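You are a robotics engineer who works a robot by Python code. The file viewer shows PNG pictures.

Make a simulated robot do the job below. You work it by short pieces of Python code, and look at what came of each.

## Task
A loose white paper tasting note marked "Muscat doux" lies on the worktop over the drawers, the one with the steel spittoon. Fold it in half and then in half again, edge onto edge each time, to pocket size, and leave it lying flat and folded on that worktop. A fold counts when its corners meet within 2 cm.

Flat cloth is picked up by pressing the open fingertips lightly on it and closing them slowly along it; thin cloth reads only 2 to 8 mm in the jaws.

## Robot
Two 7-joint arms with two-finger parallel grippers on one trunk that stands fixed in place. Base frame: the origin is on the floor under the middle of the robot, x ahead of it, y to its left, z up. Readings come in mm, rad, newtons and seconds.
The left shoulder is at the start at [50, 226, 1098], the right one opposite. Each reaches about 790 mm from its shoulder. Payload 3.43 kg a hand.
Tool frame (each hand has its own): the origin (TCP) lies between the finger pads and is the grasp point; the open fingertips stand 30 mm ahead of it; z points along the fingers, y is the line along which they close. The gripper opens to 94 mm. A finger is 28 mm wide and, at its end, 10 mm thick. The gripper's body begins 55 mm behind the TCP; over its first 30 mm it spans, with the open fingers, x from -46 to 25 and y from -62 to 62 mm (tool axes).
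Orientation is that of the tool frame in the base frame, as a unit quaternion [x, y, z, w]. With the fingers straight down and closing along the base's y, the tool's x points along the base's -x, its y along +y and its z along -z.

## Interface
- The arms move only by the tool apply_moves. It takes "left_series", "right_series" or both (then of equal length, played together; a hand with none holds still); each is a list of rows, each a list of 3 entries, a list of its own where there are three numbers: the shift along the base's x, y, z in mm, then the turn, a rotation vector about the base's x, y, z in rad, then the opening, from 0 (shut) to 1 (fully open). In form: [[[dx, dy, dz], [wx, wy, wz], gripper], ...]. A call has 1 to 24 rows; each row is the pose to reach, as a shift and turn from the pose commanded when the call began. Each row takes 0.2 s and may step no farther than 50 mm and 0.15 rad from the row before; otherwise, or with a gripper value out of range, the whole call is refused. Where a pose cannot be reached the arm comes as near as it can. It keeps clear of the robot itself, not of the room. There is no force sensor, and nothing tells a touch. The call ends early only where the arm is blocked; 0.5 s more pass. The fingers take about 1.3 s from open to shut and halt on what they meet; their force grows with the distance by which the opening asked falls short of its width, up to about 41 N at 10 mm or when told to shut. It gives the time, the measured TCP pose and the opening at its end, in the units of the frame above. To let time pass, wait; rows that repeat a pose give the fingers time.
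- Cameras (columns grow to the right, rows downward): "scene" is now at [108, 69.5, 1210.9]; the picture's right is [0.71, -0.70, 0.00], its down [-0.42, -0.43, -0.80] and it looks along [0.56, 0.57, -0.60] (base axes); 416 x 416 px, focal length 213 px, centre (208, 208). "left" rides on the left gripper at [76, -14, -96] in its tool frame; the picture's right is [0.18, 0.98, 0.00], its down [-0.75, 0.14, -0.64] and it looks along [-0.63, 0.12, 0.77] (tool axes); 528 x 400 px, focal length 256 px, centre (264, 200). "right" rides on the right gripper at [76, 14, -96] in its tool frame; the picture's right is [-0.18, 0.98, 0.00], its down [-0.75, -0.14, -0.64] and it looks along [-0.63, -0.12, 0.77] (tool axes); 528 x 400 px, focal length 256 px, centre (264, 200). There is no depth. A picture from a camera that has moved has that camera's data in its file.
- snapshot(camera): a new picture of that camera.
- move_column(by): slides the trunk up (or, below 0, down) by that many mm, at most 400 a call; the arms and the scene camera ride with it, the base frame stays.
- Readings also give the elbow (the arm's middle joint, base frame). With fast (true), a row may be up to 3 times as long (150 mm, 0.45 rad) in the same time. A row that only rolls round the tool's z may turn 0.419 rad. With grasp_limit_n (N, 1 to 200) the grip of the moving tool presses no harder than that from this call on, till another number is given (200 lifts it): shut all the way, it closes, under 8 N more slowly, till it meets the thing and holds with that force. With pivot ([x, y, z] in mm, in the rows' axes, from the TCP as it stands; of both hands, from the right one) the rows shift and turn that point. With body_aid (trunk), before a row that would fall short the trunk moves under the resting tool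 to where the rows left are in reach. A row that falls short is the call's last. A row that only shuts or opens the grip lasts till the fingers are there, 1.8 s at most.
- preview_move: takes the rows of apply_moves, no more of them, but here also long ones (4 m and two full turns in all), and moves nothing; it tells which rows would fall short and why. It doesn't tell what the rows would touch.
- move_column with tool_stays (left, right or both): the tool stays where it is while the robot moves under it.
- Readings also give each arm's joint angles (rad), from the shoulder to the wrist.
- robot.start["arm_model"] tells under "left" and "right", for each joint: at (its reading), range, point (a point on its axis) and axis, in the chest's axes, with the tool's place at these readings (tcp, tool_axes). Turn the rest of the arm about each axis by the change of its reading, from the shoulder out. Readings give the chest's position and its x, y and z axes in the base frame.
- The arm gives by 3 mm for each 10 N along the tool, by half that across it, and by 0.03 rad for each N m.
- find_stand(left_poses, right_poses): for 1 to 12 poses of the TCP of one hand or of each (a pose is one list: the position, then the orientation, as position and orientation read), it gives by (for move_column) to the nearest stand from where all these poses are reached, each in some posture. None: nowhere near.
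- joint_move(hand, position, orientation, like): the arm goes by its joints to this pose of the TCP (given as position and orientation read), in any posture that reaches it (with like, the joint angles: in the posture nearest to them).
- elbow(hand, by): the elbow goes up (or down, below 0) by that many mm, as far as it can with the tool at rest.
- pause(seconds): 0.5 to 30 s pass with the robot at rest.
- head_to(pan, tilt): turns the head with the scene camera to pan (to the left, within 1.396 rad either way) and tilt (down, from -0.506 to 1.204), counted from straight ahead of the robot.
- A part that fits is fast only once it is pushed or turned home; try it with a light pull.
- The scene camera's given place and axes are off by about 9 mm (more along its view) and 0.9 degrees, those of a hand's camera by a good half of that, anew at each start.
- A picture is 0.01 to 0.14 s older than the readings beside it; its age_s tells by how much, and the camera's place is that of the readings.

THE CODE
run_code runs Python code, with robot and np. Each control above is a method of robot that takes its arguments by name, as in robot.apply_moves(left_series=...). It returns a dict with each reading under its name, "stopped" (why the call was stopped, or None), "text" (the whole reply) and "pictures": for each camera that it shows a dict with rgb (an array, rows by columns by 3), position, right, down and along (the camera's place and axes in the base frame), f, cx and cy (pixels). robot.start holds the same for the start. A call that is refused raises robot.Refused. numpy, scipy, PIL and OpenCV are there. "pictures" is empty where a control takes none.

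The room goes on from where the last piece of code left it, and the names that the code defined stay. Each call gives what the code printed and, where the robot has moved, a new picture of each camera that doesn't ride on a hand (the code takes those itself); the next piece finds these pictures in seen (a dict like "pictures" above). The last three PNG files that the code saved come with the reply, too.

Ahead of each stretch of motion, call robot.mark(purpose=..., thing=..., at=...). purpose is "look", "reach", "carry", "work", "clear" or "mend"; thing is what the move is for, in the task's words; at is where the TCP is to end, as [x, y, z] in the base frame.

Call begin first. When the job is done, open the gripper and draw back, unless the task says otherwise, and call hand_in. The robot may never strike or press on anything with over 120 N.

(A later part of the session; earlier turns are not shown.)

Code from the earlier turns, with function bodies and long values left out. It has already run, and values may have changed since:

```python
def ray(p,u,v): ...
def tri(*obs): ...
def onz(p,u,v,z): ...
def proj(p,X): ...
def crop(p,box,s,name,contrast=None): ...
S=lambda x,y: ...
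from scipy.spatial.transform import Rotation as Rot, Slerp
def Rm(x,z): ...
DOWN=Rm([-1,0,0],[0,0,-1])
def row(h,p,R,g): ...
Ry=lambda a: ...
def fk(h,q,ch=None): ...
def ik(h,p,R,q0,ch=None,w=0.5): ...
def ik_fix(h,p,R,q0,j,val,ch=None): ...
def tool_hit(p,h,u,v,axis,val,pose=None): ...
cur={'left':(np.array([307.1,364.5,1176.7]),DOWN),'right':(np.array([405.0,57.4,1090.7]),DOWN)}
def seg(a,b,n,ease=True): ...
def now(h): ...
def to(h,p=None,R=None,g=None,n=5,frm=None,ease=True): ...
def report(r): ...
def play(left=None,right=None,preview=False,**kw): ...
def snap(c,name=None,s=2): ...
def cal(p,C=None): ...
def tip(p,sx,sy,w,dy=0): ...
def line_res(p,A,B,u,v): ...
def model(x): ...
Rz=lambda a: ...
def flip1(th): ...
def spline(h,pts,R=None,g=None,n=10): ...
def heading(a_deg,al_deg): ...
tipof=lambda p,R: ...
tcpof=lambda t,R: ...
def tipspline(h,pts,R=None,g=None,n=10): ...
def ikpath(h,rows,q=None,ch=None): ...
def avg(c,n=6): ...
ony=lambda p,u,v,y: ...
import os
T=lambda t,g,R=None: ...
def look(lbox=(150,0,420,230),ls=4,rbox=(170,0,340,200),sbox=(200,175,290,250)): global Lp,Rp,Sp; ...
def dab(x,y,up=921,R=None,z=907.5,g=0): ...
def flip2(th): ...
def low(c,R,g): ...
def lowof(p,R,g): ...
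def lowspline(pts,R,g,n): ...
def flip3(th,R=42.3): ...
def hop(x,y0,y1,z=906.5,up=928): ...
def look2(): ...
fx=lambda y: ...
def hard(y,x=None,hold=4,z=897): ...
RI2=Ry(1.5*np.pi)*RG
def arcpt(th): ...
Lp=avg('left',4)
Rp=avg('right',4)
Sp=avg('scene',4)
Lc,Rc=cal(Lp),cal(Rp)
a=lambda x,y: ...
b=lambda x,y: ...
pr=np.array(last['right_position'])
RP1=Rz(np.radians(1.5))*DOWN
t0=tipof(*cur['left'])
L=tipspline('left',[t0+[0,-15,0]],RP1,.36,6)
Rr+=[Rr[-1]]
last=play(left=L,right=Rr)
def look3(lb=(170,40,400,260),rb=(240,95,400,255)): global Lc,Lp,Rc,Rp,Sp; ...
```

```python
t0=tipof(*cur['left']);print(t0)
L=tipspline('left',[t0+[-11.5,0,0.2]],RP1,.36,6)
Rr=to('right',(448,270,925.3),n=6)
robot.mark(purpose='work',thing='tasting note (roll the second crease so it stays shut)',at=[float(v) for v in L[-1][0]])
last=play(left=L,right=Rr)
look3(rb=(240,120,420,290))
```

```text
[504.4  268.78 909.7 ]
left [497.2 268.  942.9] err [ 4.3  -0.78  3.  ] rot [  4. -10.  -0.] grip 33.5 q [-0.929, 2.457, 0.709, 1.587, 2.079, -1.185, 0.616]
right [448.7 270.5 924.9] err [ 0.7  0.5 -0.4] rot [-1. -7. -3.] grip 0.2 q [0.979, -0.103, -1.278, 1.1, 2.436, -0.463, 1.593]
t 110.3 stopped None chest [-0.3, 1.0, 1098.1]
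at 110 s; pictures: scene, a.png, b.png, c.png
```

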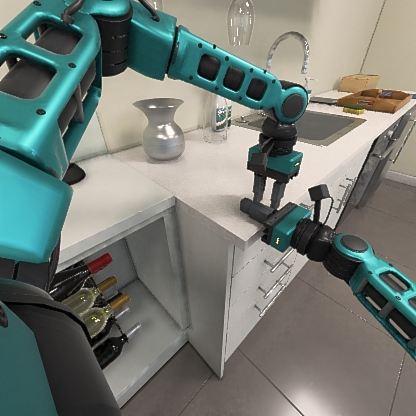

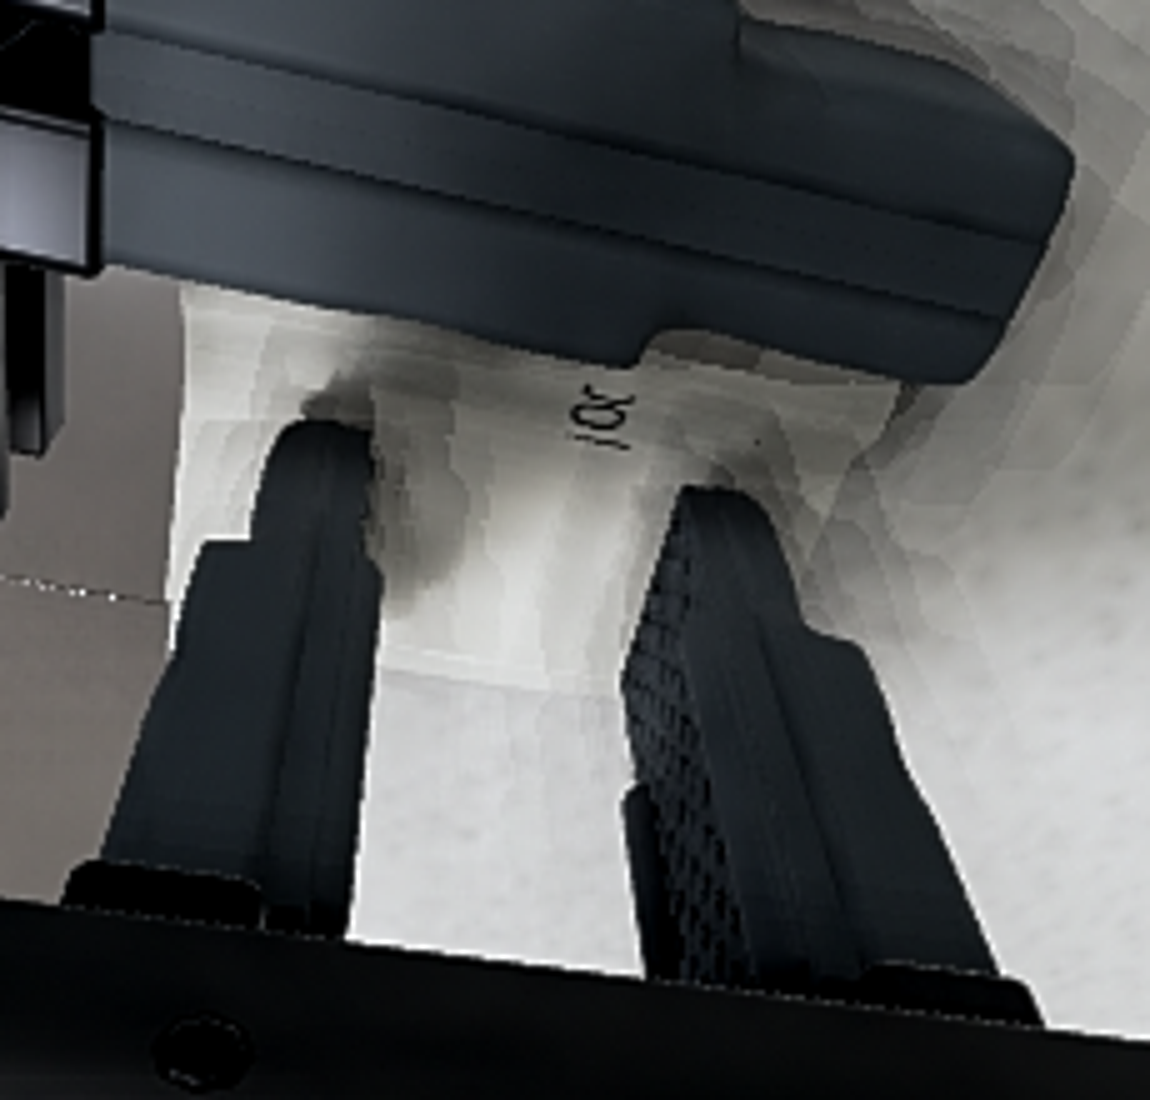

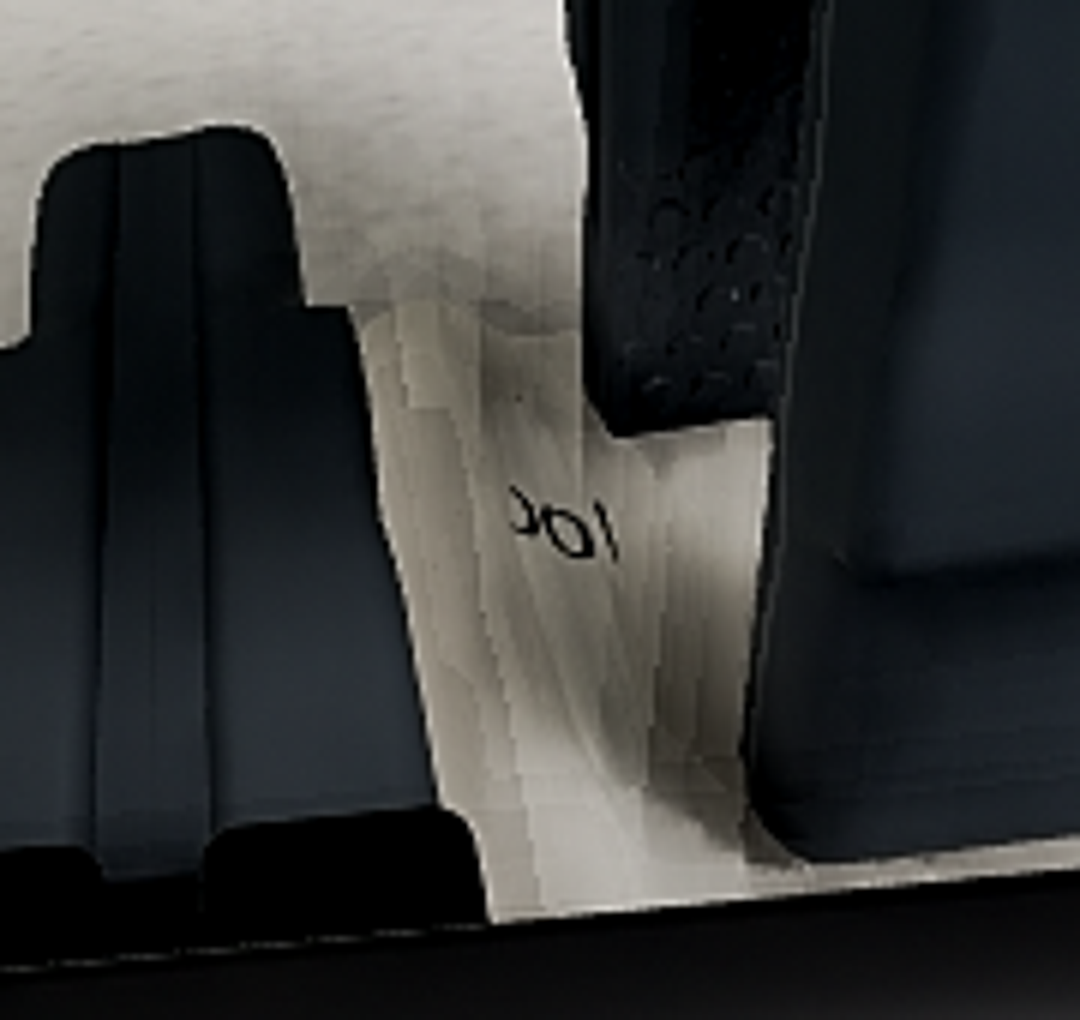

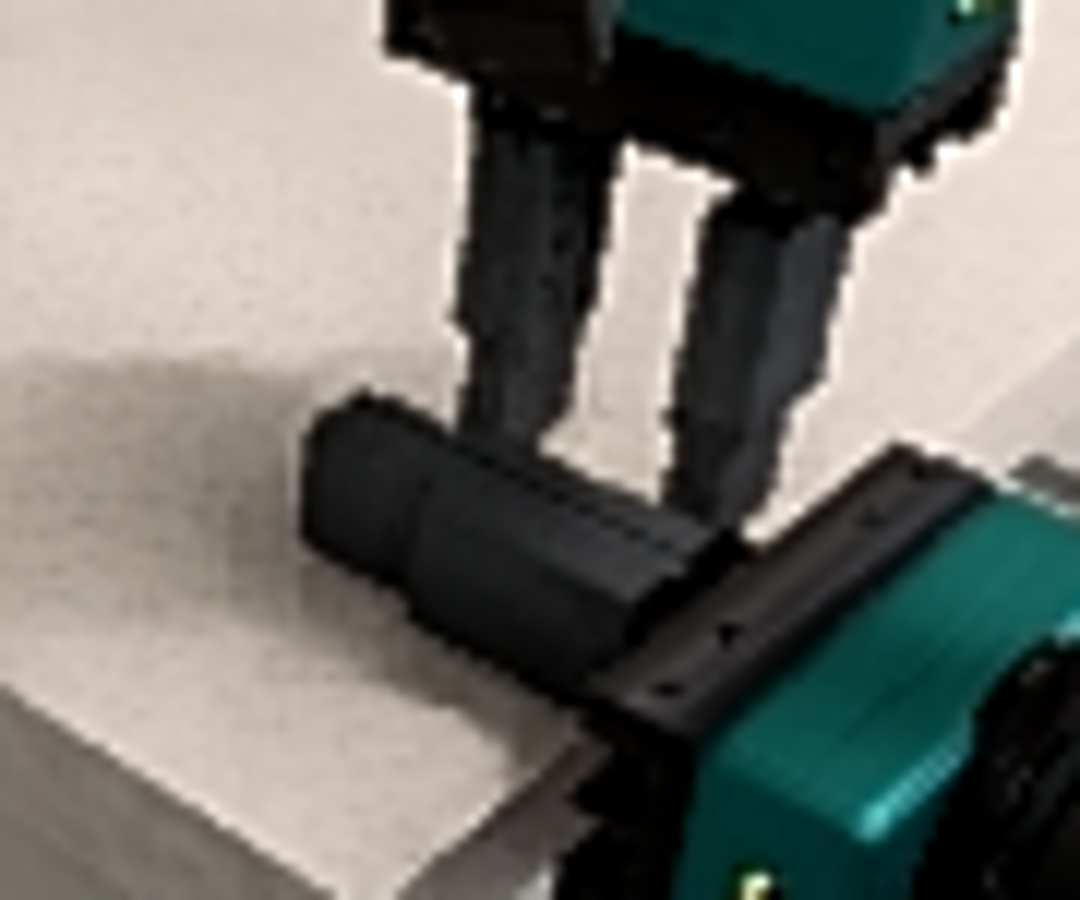

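```python
r=robot.snapshot(camera='left');print(r['text'][:900])
a=lambda x,y:(170+x/5,40+y/5)
for nm,p_ in dict(topend=(500,660),botend=(500,683)).items(): print(nm,onz(Lc,*a(*p_),911.5))
crop(Lp,(230,90,370,200),8,'a.png',(120,235))
crop(Rp,(290,150,400,290),7,'b.png',(110,240))
```

```text
taken
topend [508.34 271.96 911.5 ]
botend [511.78 272.74 911.5 ]
at 110 s; pictures: a.png, b.png
```

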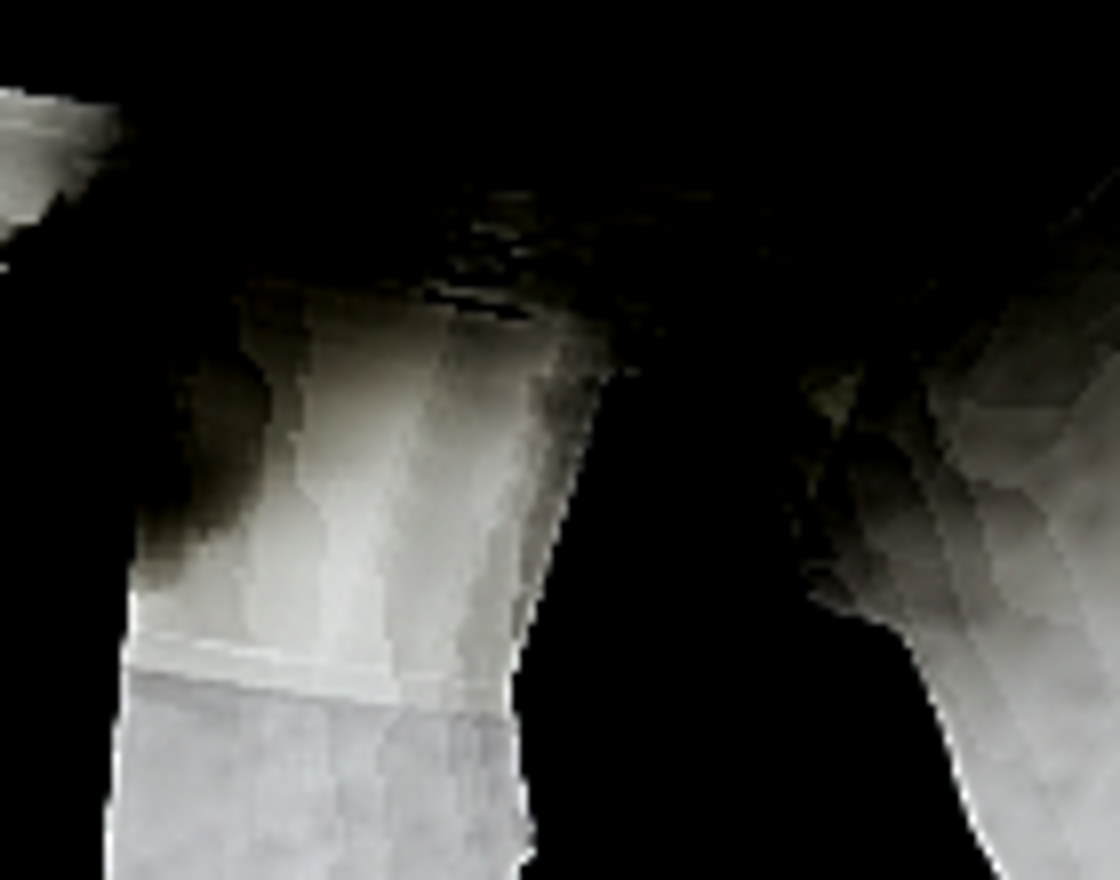

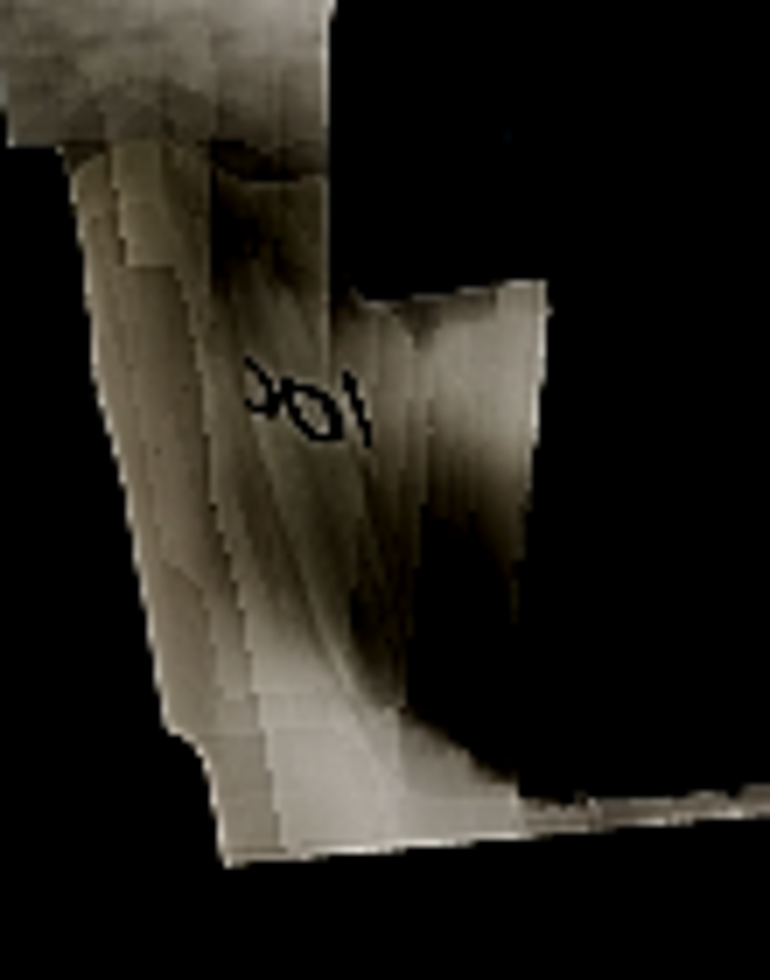

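```python
def tcp_from_cam(p,h):
    A=np.c_[p['right'],p['down'],p['along']]
    s=1 if h=='left' else -1
    B=np.c_[[0.18*s,0.98,0.0],[-0.75,0.14*s,-0.64],[-0.63,0.12*s,0.77]]
    Rt=A@np.linalg.inv(B)
    return np.array(p['position'])-Rt@np.array([76,-14*s,-96])
Rl=Rot.from_quat(last['left_orientation']);print(np.array(last['left_position'])+Rl.apply([76,-14,-96]),Lp['position'],snap('left')['position'] if callable(snap) else '')
Rl=Rot.from_quat(last['right_orientation']);print(np.array(last['right_position'])+Rl.apply([76,14,-96]),Rp['position'])
print(r.keys())
```

```text
[ 420.64  251.63 1038.08] [ 418.6  253.4 1035.4] [ 418.6  253.4 1035.4]
[ 461.88  174.54 1001.09] [ 461.4  174.3 1001.1]
dict_keys(['stopped', 'text', 'taken', 'pictures'])
at 110 s; pictures: left.png
```

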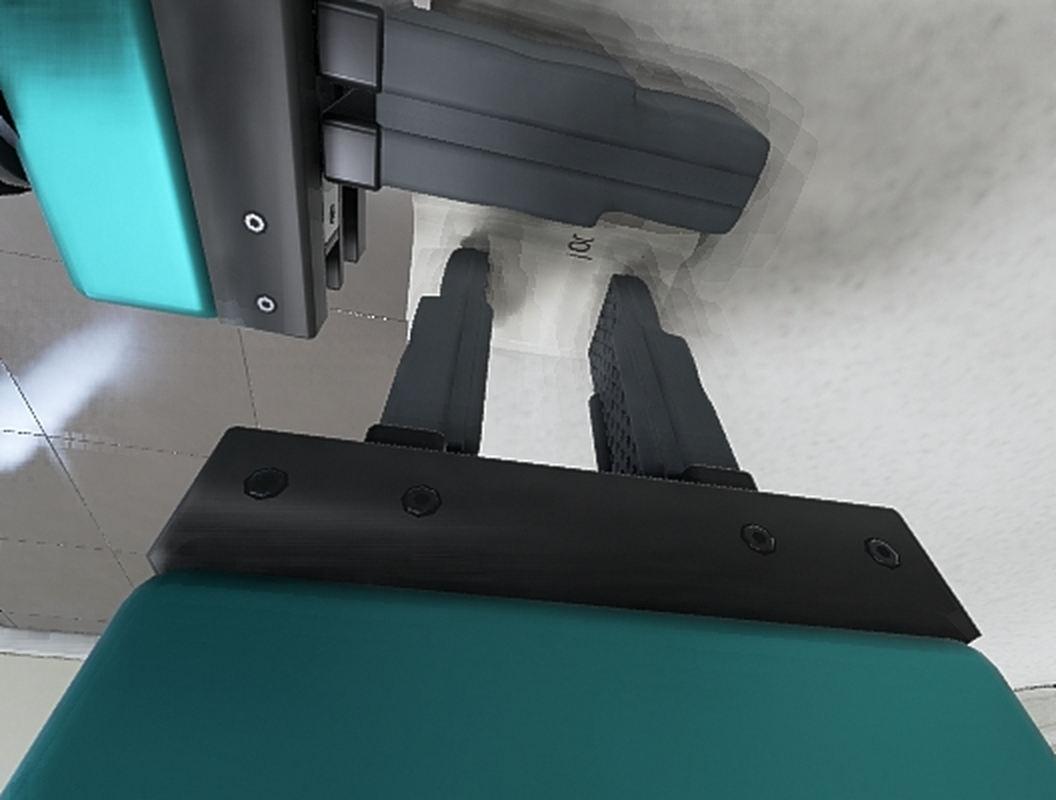

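```python
t0=tipof(*cur['left']);print(t0)
L=tipspline('left',[t0+[-7,0,0]],RP1,.36,5)
t1=t0+[-7,0,0]
L+=[T(t1,.36,RP1),T(t1+[0,0,-2.0],.36,RP1),T(t1+[0,0,-3.4],.36,RP1),T(t1+[0,0,-3.4],.36,RP1)]
last=play(left=L)
look3(rb=(240,120,420,290))
crop(Lp,(190,70,380,200),6,'a.png',(60,235))
print(Lp['position'])
```

```text
[492.9  268.78 909.9 ]
left [488.3 268.4 942.1] err [ 2.4  -0.38  5.6 ] rot [  2. -10.  -0.] grip 33.5 q [-0.913, 2.442, 0.702, 1.625, 2.07, -1.178, 0.634]
right [448.5 270.6 924.9] err [ 0.5  0.6 -0.4] rot [ 0. -6. -2.] grip 0.2 q [0.977, -0.103, -1.276, 1.098, 2.436, -0.463, 1.592]
t 112.2 stopped None chest [-0.7, 0.9, 1098.2]
[ 410.8  253.7 1035.9]
at 112 s; pictures: scene, b.png, c.png, a.png
```

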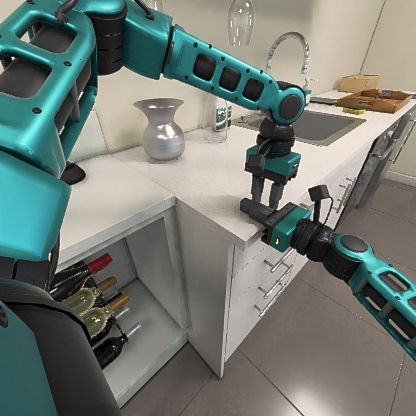

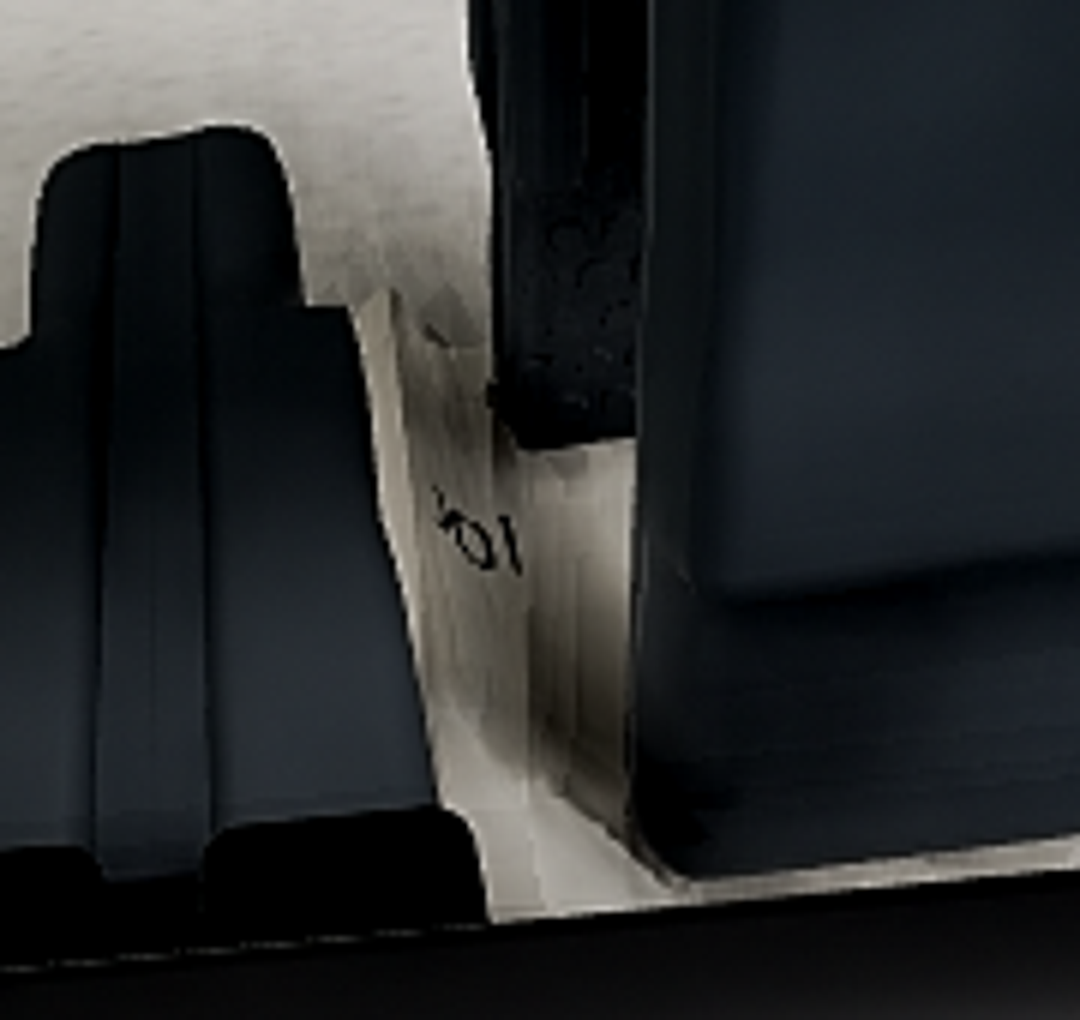

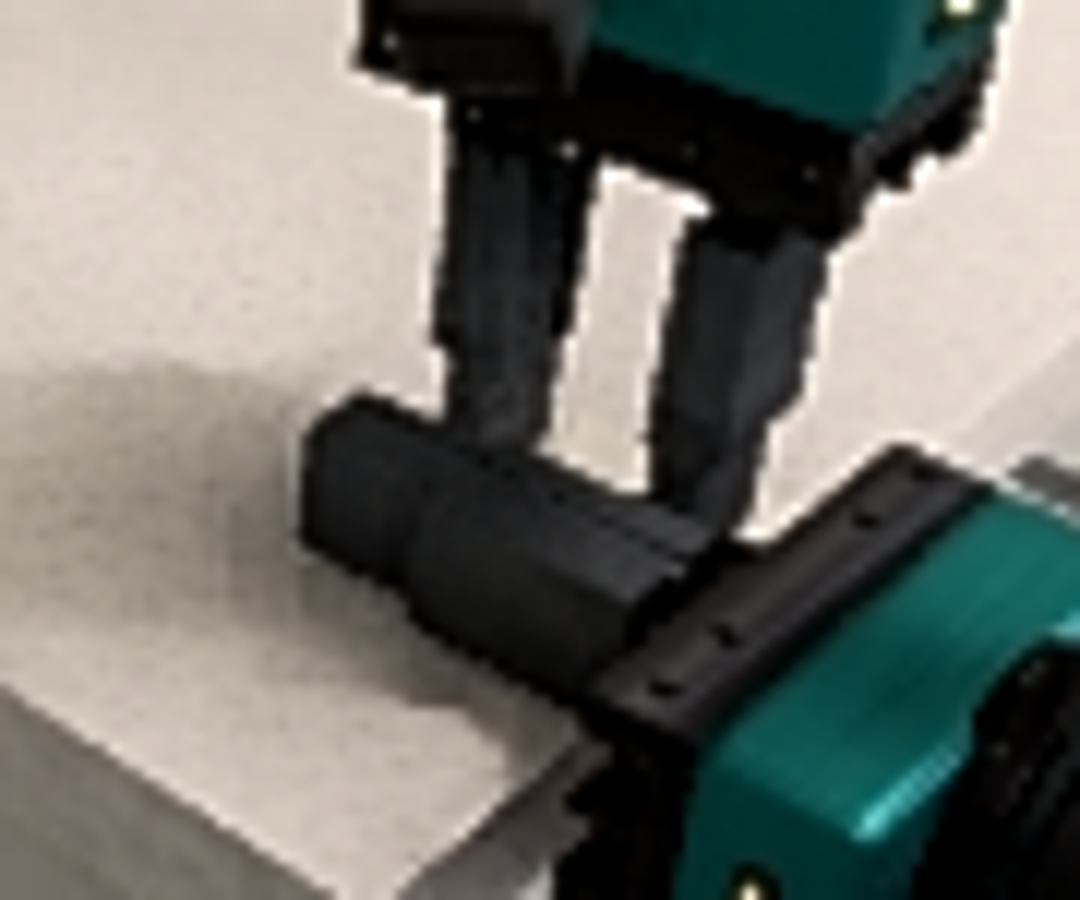

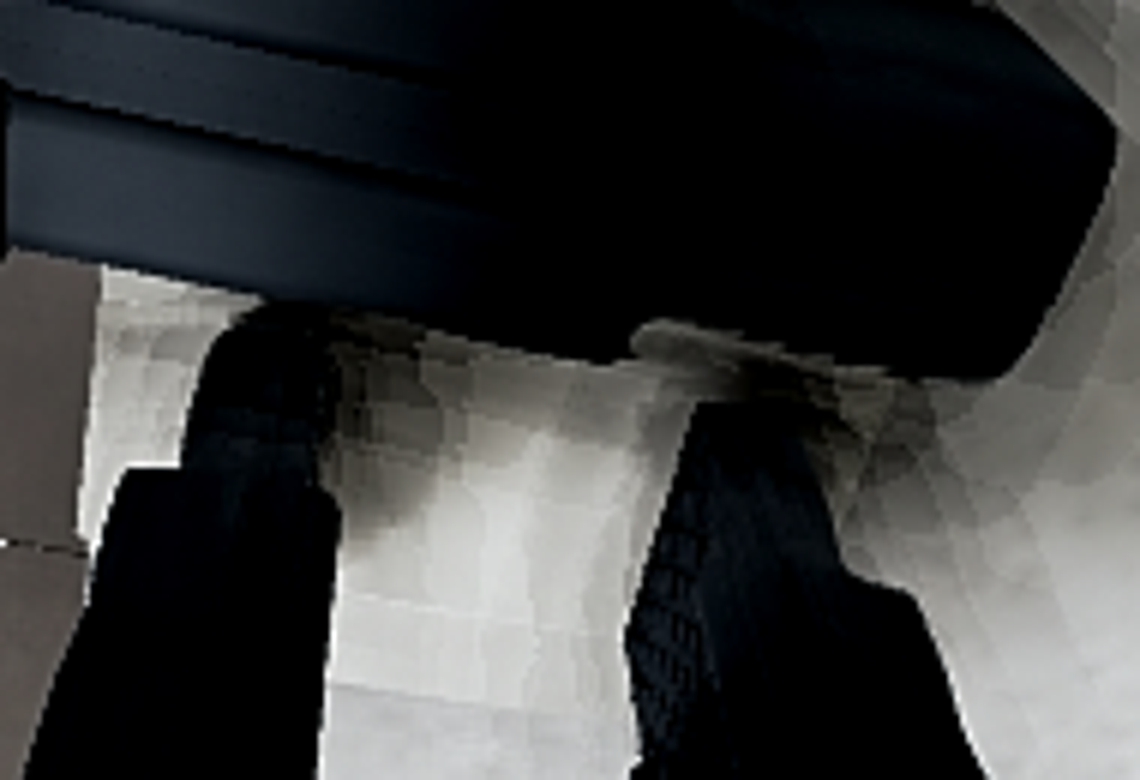

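```python
a=lambda x,y:(190+x/6,70+y/6); b=lambda x,y:(240+x/6,120+y/6)
for nm,p_ in dict(topend=(450,612),botend=(450,700)).items(): print(nm,onz(Lc,*a(*p_),911.5))
print('far foot',onz(Rc,*b(460,346),911.5), onz(Lc,*a(850,500),911.5))
for Y in (300,303,306): print(Y,ony(Rc,*b(388,288),Y))
print('toeB',onz(Rc,*b(520,448),911.5),'toeF',onz(Rc,*b(680,880),911.5))
crop(Rp,(280,150,350,230),12,'b.png',(60,220))
```

```text
topend [501.59 268.95 911.5 ]
botend [513.   271.38 911.5 ]
far foot [472.18 300.01 911.5 ] [480.48 305.13 911.5 ]
300 [465.88 300.   919.18]
303 [466.09 303.   917.19]
306 [466.31 306.   915.21]
toeB [474.89 283.88 911.5 ] toeF [476.88 238.92 911.5 ]
at 112 s; pictures: b.png
```

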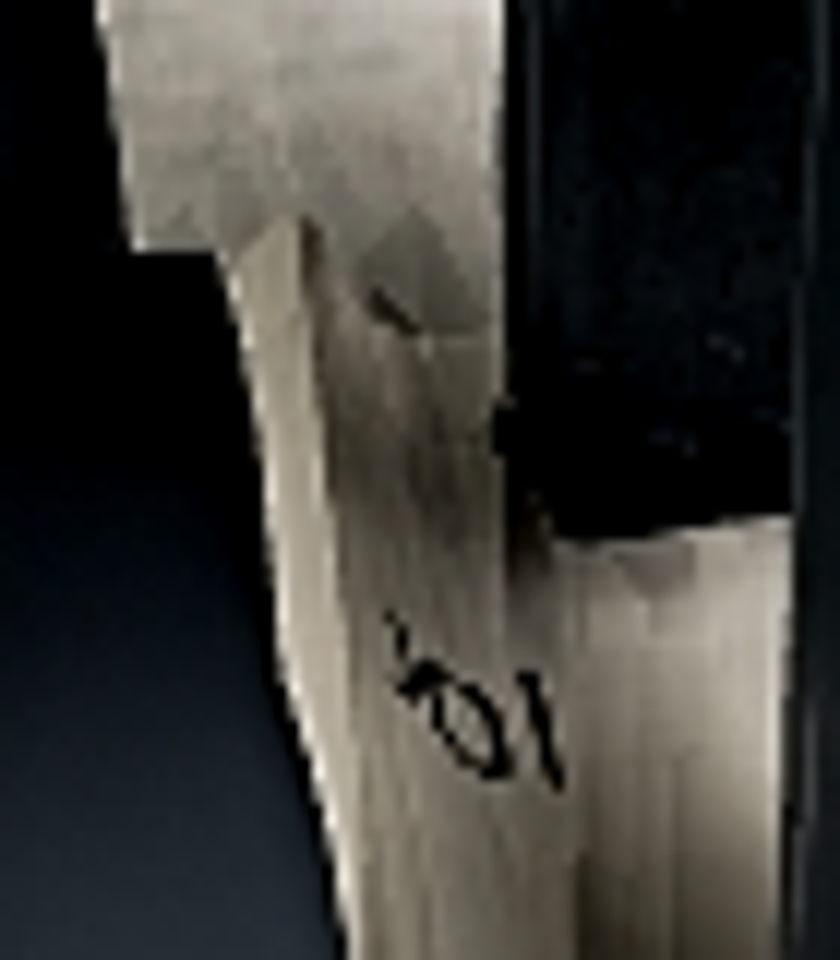

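```python
RI3=Rz(np.radians(-3))*RI2
P=lambda x,z,R_=RI3,y=271.5:(np.array([x,y,z],float),R_,0)
Rr=[P(446.5,929,RI2,270),P(447,936,Rz(np.radians(-1))*RI2,270.5),P(451,940,Rz(np.radians(-2))*RI2,271),P(456.5,940),P(459.3,939),P(459.5,937.5),P(459.5,937.5)]
play(right=Rr,preview=True)
robot.mark(purpose='work',thing='tasting note (iron the second crease)',at=[451,271.5,926])
last=play(right=Rr)
look3(rb=(240,120,420,290))
print(Rp['position'])
```

```text
every row is in reach
left [488.1 268.3 941.9] err [ 2.2  -0.48  5.4 ] rot [  2. -10.  -0.] grip 33.5 q [-0.913, 2.442, 0.702, 1.625, 2.07, -1.18, 0.635]
right [460.2 270.7 936.9] err [ 0.7 -0.8 -0.6] rot [ 1. -3.  3.] grip 0.2 q [1.005, -0.103, -1.278, 1.105, 2.424, -0.407, 1.634]
t 114.0 stopped None chest [-0.5, 0.9, 1098.1]
Traceback (most recent call last):
  File "code90", line 7, in <module>
    look3(rb=(240,120,420,290))
    ~~~~~^^^^^^^^^^^^^^^^^^^^^^
  File "code84", line 10, in look3
    Lp=avg('left',4);Rp=avg('right',4);Sp=avg('scene',4);Lc,Rc=cal(Lp),cal(Rp)
  File "code31", line 3, in avg
    p=snap(c);p=dict(p);p['rgb']=np.mean([robot.snapshot(camera=c)['pictures'][c]['rgb'].astype(float) for i in range(n)],0);return p
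  File "code9", line 40, in snap
    shots.append(p);P[c]=p
                    ~^^^
TypeError: 'function' object does not support item assignment
at 114 s; pictures: scene
```

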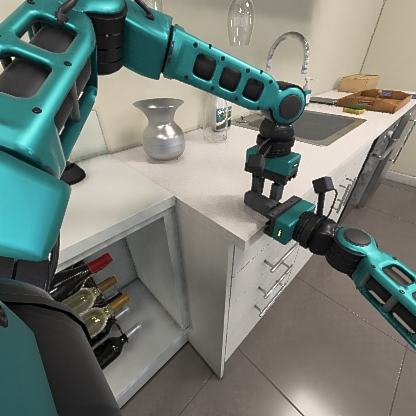

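```python
PI_=P;P={}
look3(rb=(200,120,420,290))
crop(Lp,(170,70,400,220),5,'a.png',(10,235));crop(Sp,(230,180,290,230),16,'c.png',(10,230))
print(Rp['position'])
```

```text
[ 469.8  173.2 1013.7]
at 114 s; pictures: b.png, a.png, c.png
```

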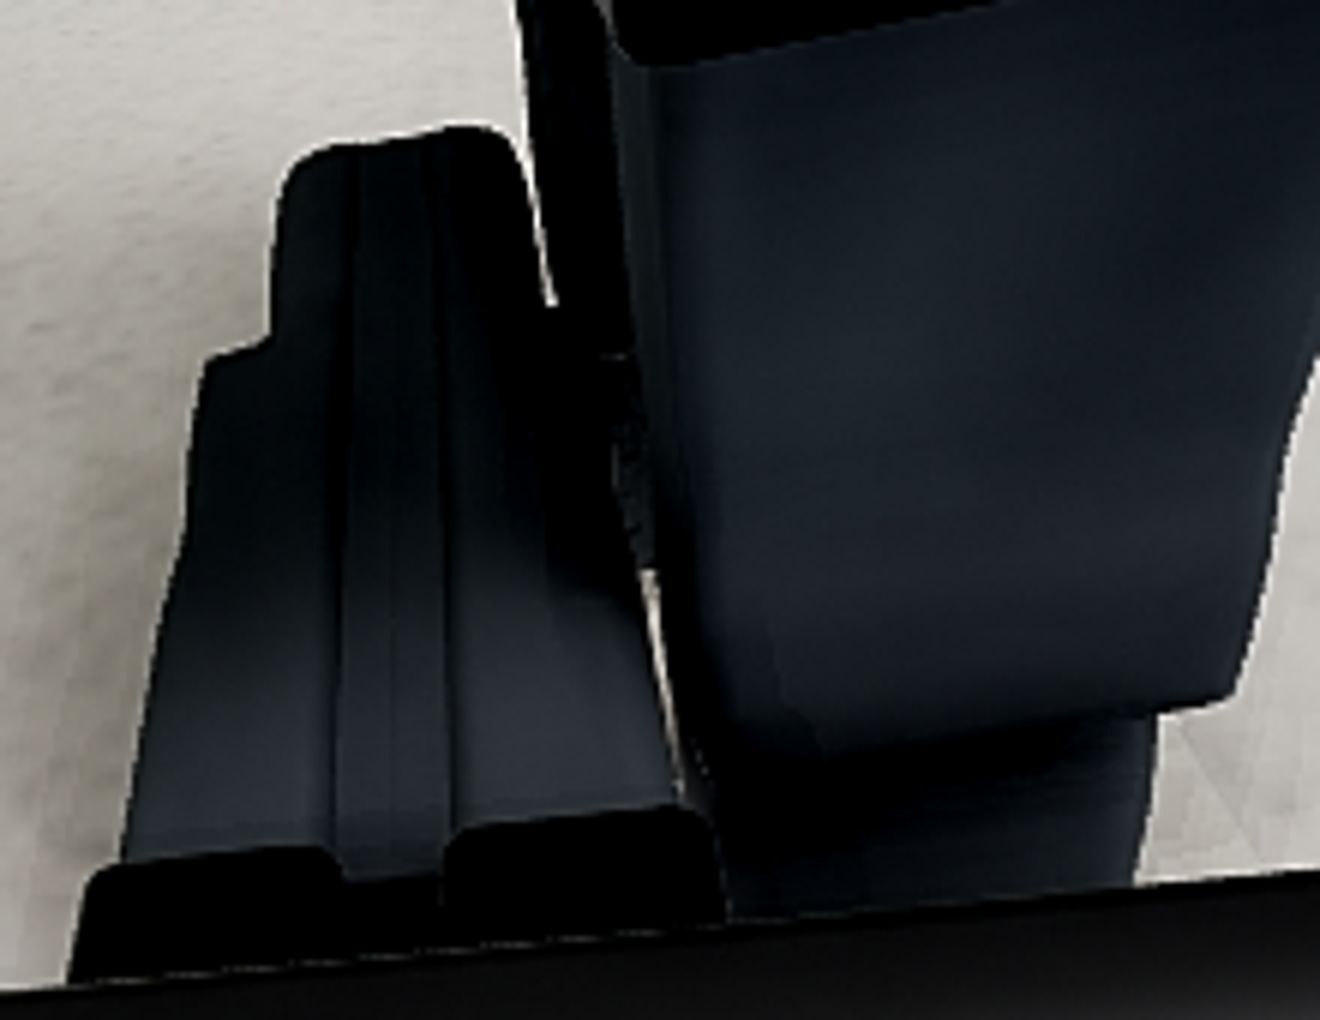

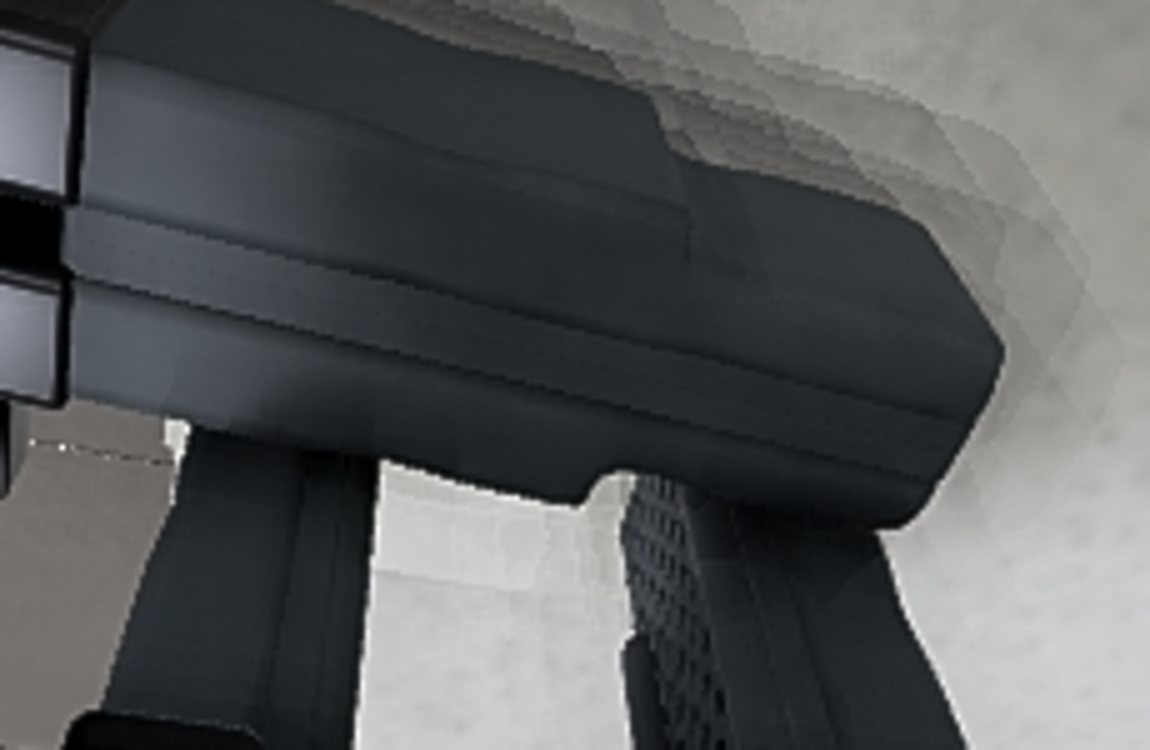

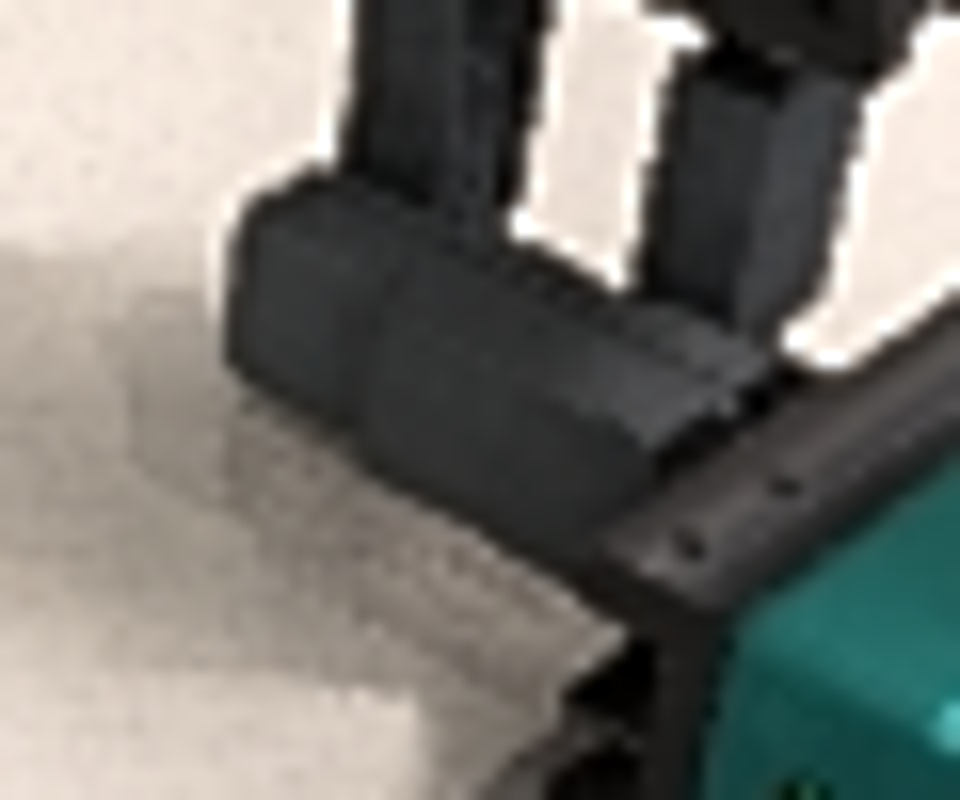

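```python
Rr=[PI_(459.5,935.8),PI_(459.0,934.3),PI_(457.2,933.0),PI_(455.2,931.6),PI_(453.4,930),PI_(452,928.2),PI_(451.2,926.4),PI_(451,924.5),PI_(451,922.8),PI_(451,922.3),PI_(451,922.3),PI_(451,922.3)]
last=play(right=Rr)
look3(rb=(240,120,420,290))
crop(Lp,(170,40,400,220),5,'a.png',(10,235))
print(Rp['position'])
```

```text
left [486.6 268.4 941.3] err [ 0.7  -0.38  4.8 ] rot [ 2. -2. -2.] grip 33.2 q [-0.915, 2.443, 0.702, 1.623, 2.073, -1.185, 0.628]
right [451.1 271.5 925.9] err [0.1 0.  3.6] rot [ 5. -9.  1.] grip 0.2 q [0.967, -0.103, -1.272, 1.121, 2.41, -0.4, 1.609]
t 116.5 stopped None chest [-1.9, -0.5, 1098.5]
[ 458.6  175.  1002.2]
at 117 s; pictures: scene, b.png, c.png, a.png
```

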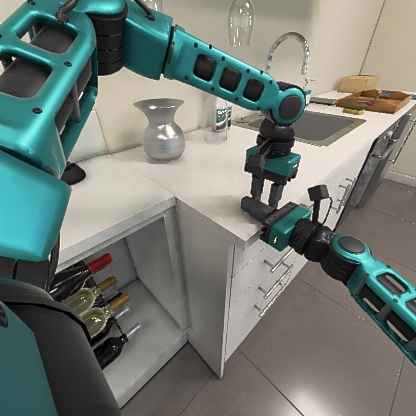

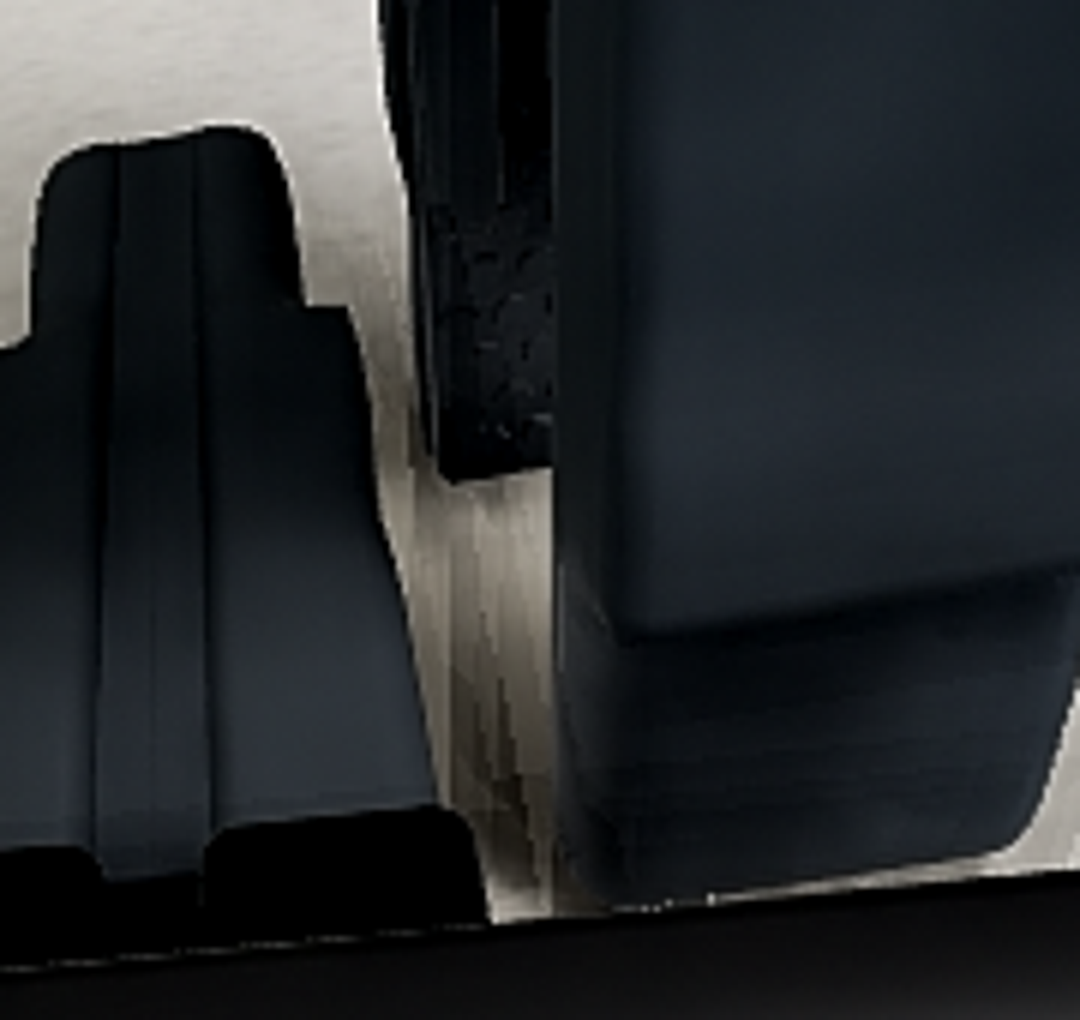

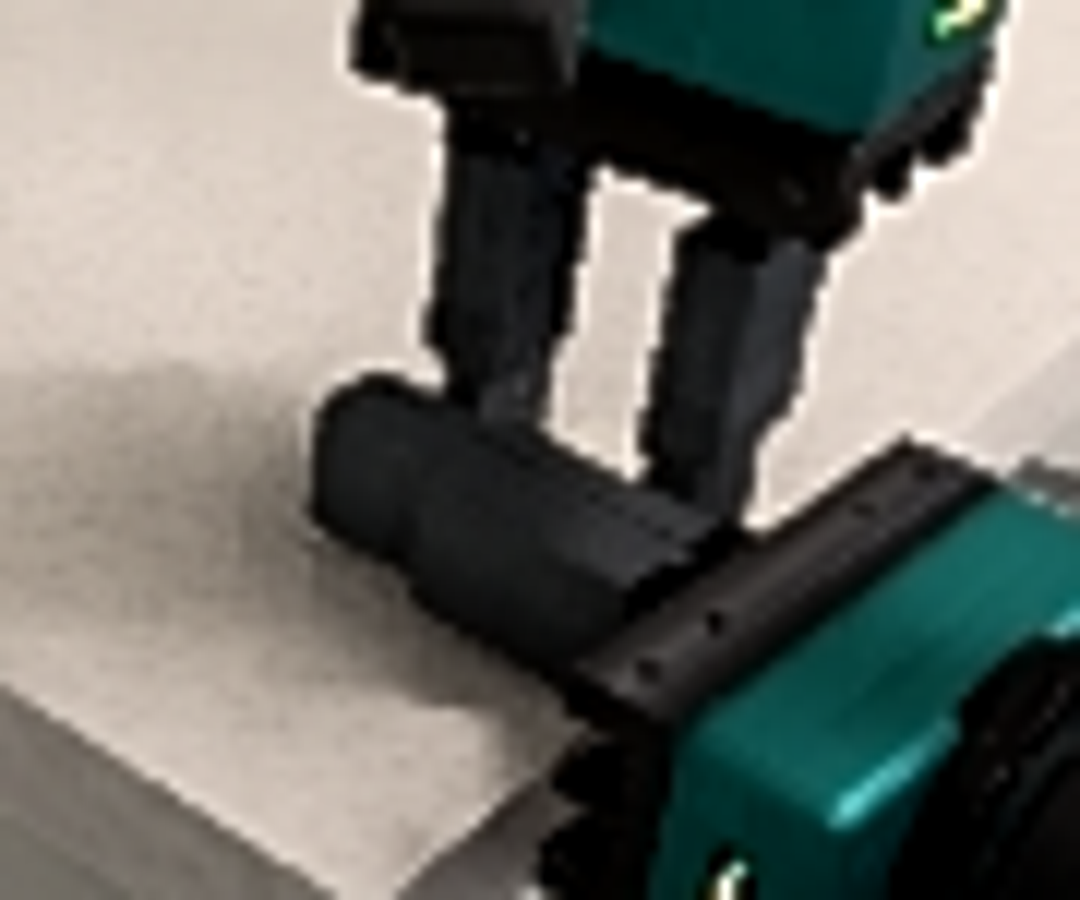

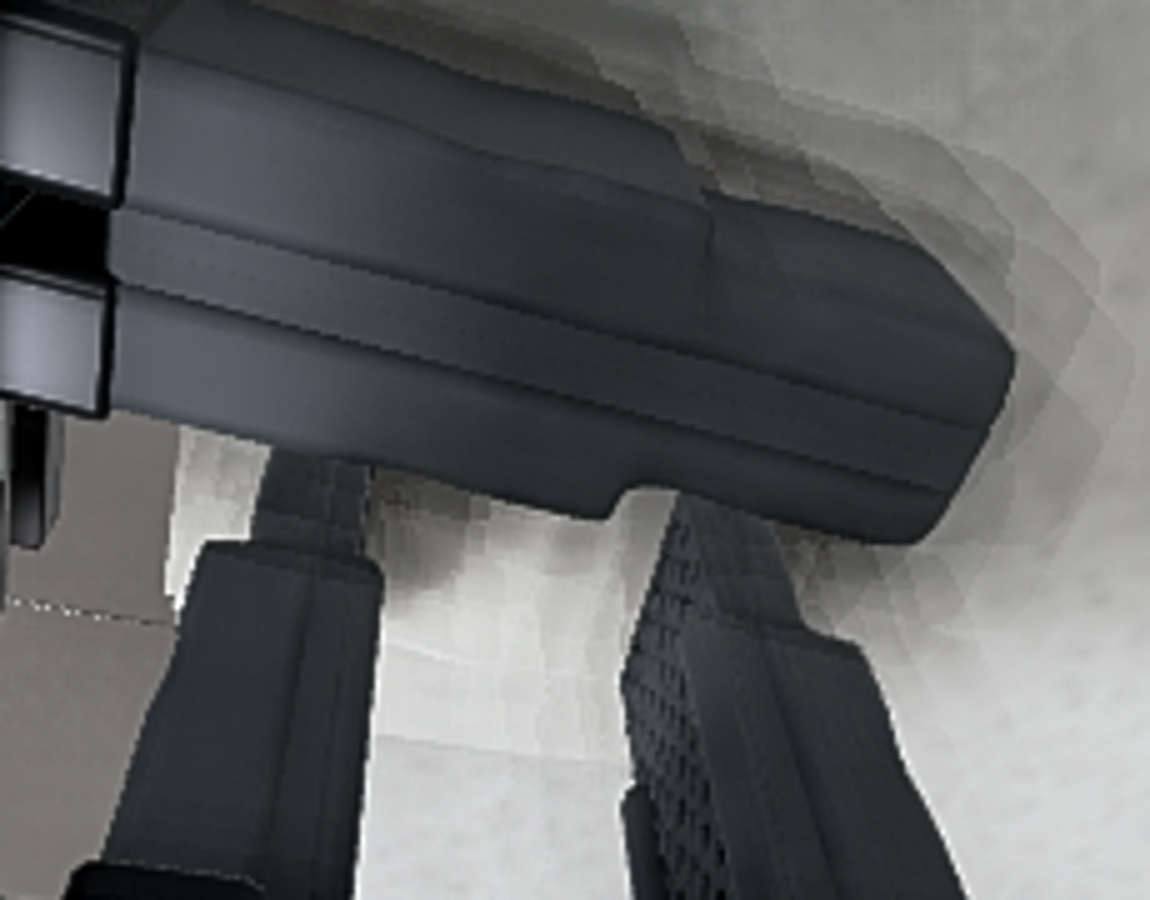

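```python
Rr=[PI_(451,926),PI_(450.5,931)]+spline('right',[(449,266,940),(440,235,946),(432,205,946)],RI2,0,9)[2:]
t0=tipof(*cur['left'])
L=[T(t0,.36,RP1)]*3+[T(t0+[0,0,z],.36,RP1) for z in (3,6,10,17,27,38,46,50)]
robot.mark(purpose='clear',thing='tasting note',at=[float(v) for v in L[-1][0]])
last=play(left=L,right=Rr)
look3(lb=(170,40,400,230),rb=(260,80,440,220))
crop(Sp,(230,180,290,230),16,'c.png',(120,250))
```

```text
left [485.9 268.7 986.1] err [-0.   -0.08 -0.4 ] rot [ 2.  0. -0.] grip 33.5 q [-0.833, 2.443, 0.726, 1.6, 2.124, -1.286, 0.609]
right [431.9 207.5 945.6] err [-0.1  2.5 -0.4] rot [-6. -4. -2.] grip 0.2 q [1.007, 0.147, -1.318, 1.433, 2.402, -0.38, 1.745]
t 119.1 stopped None chest [0.2, -1.3, 1096.5]
at 119 s; pictures: scene, a.png, b.png, c.png
```

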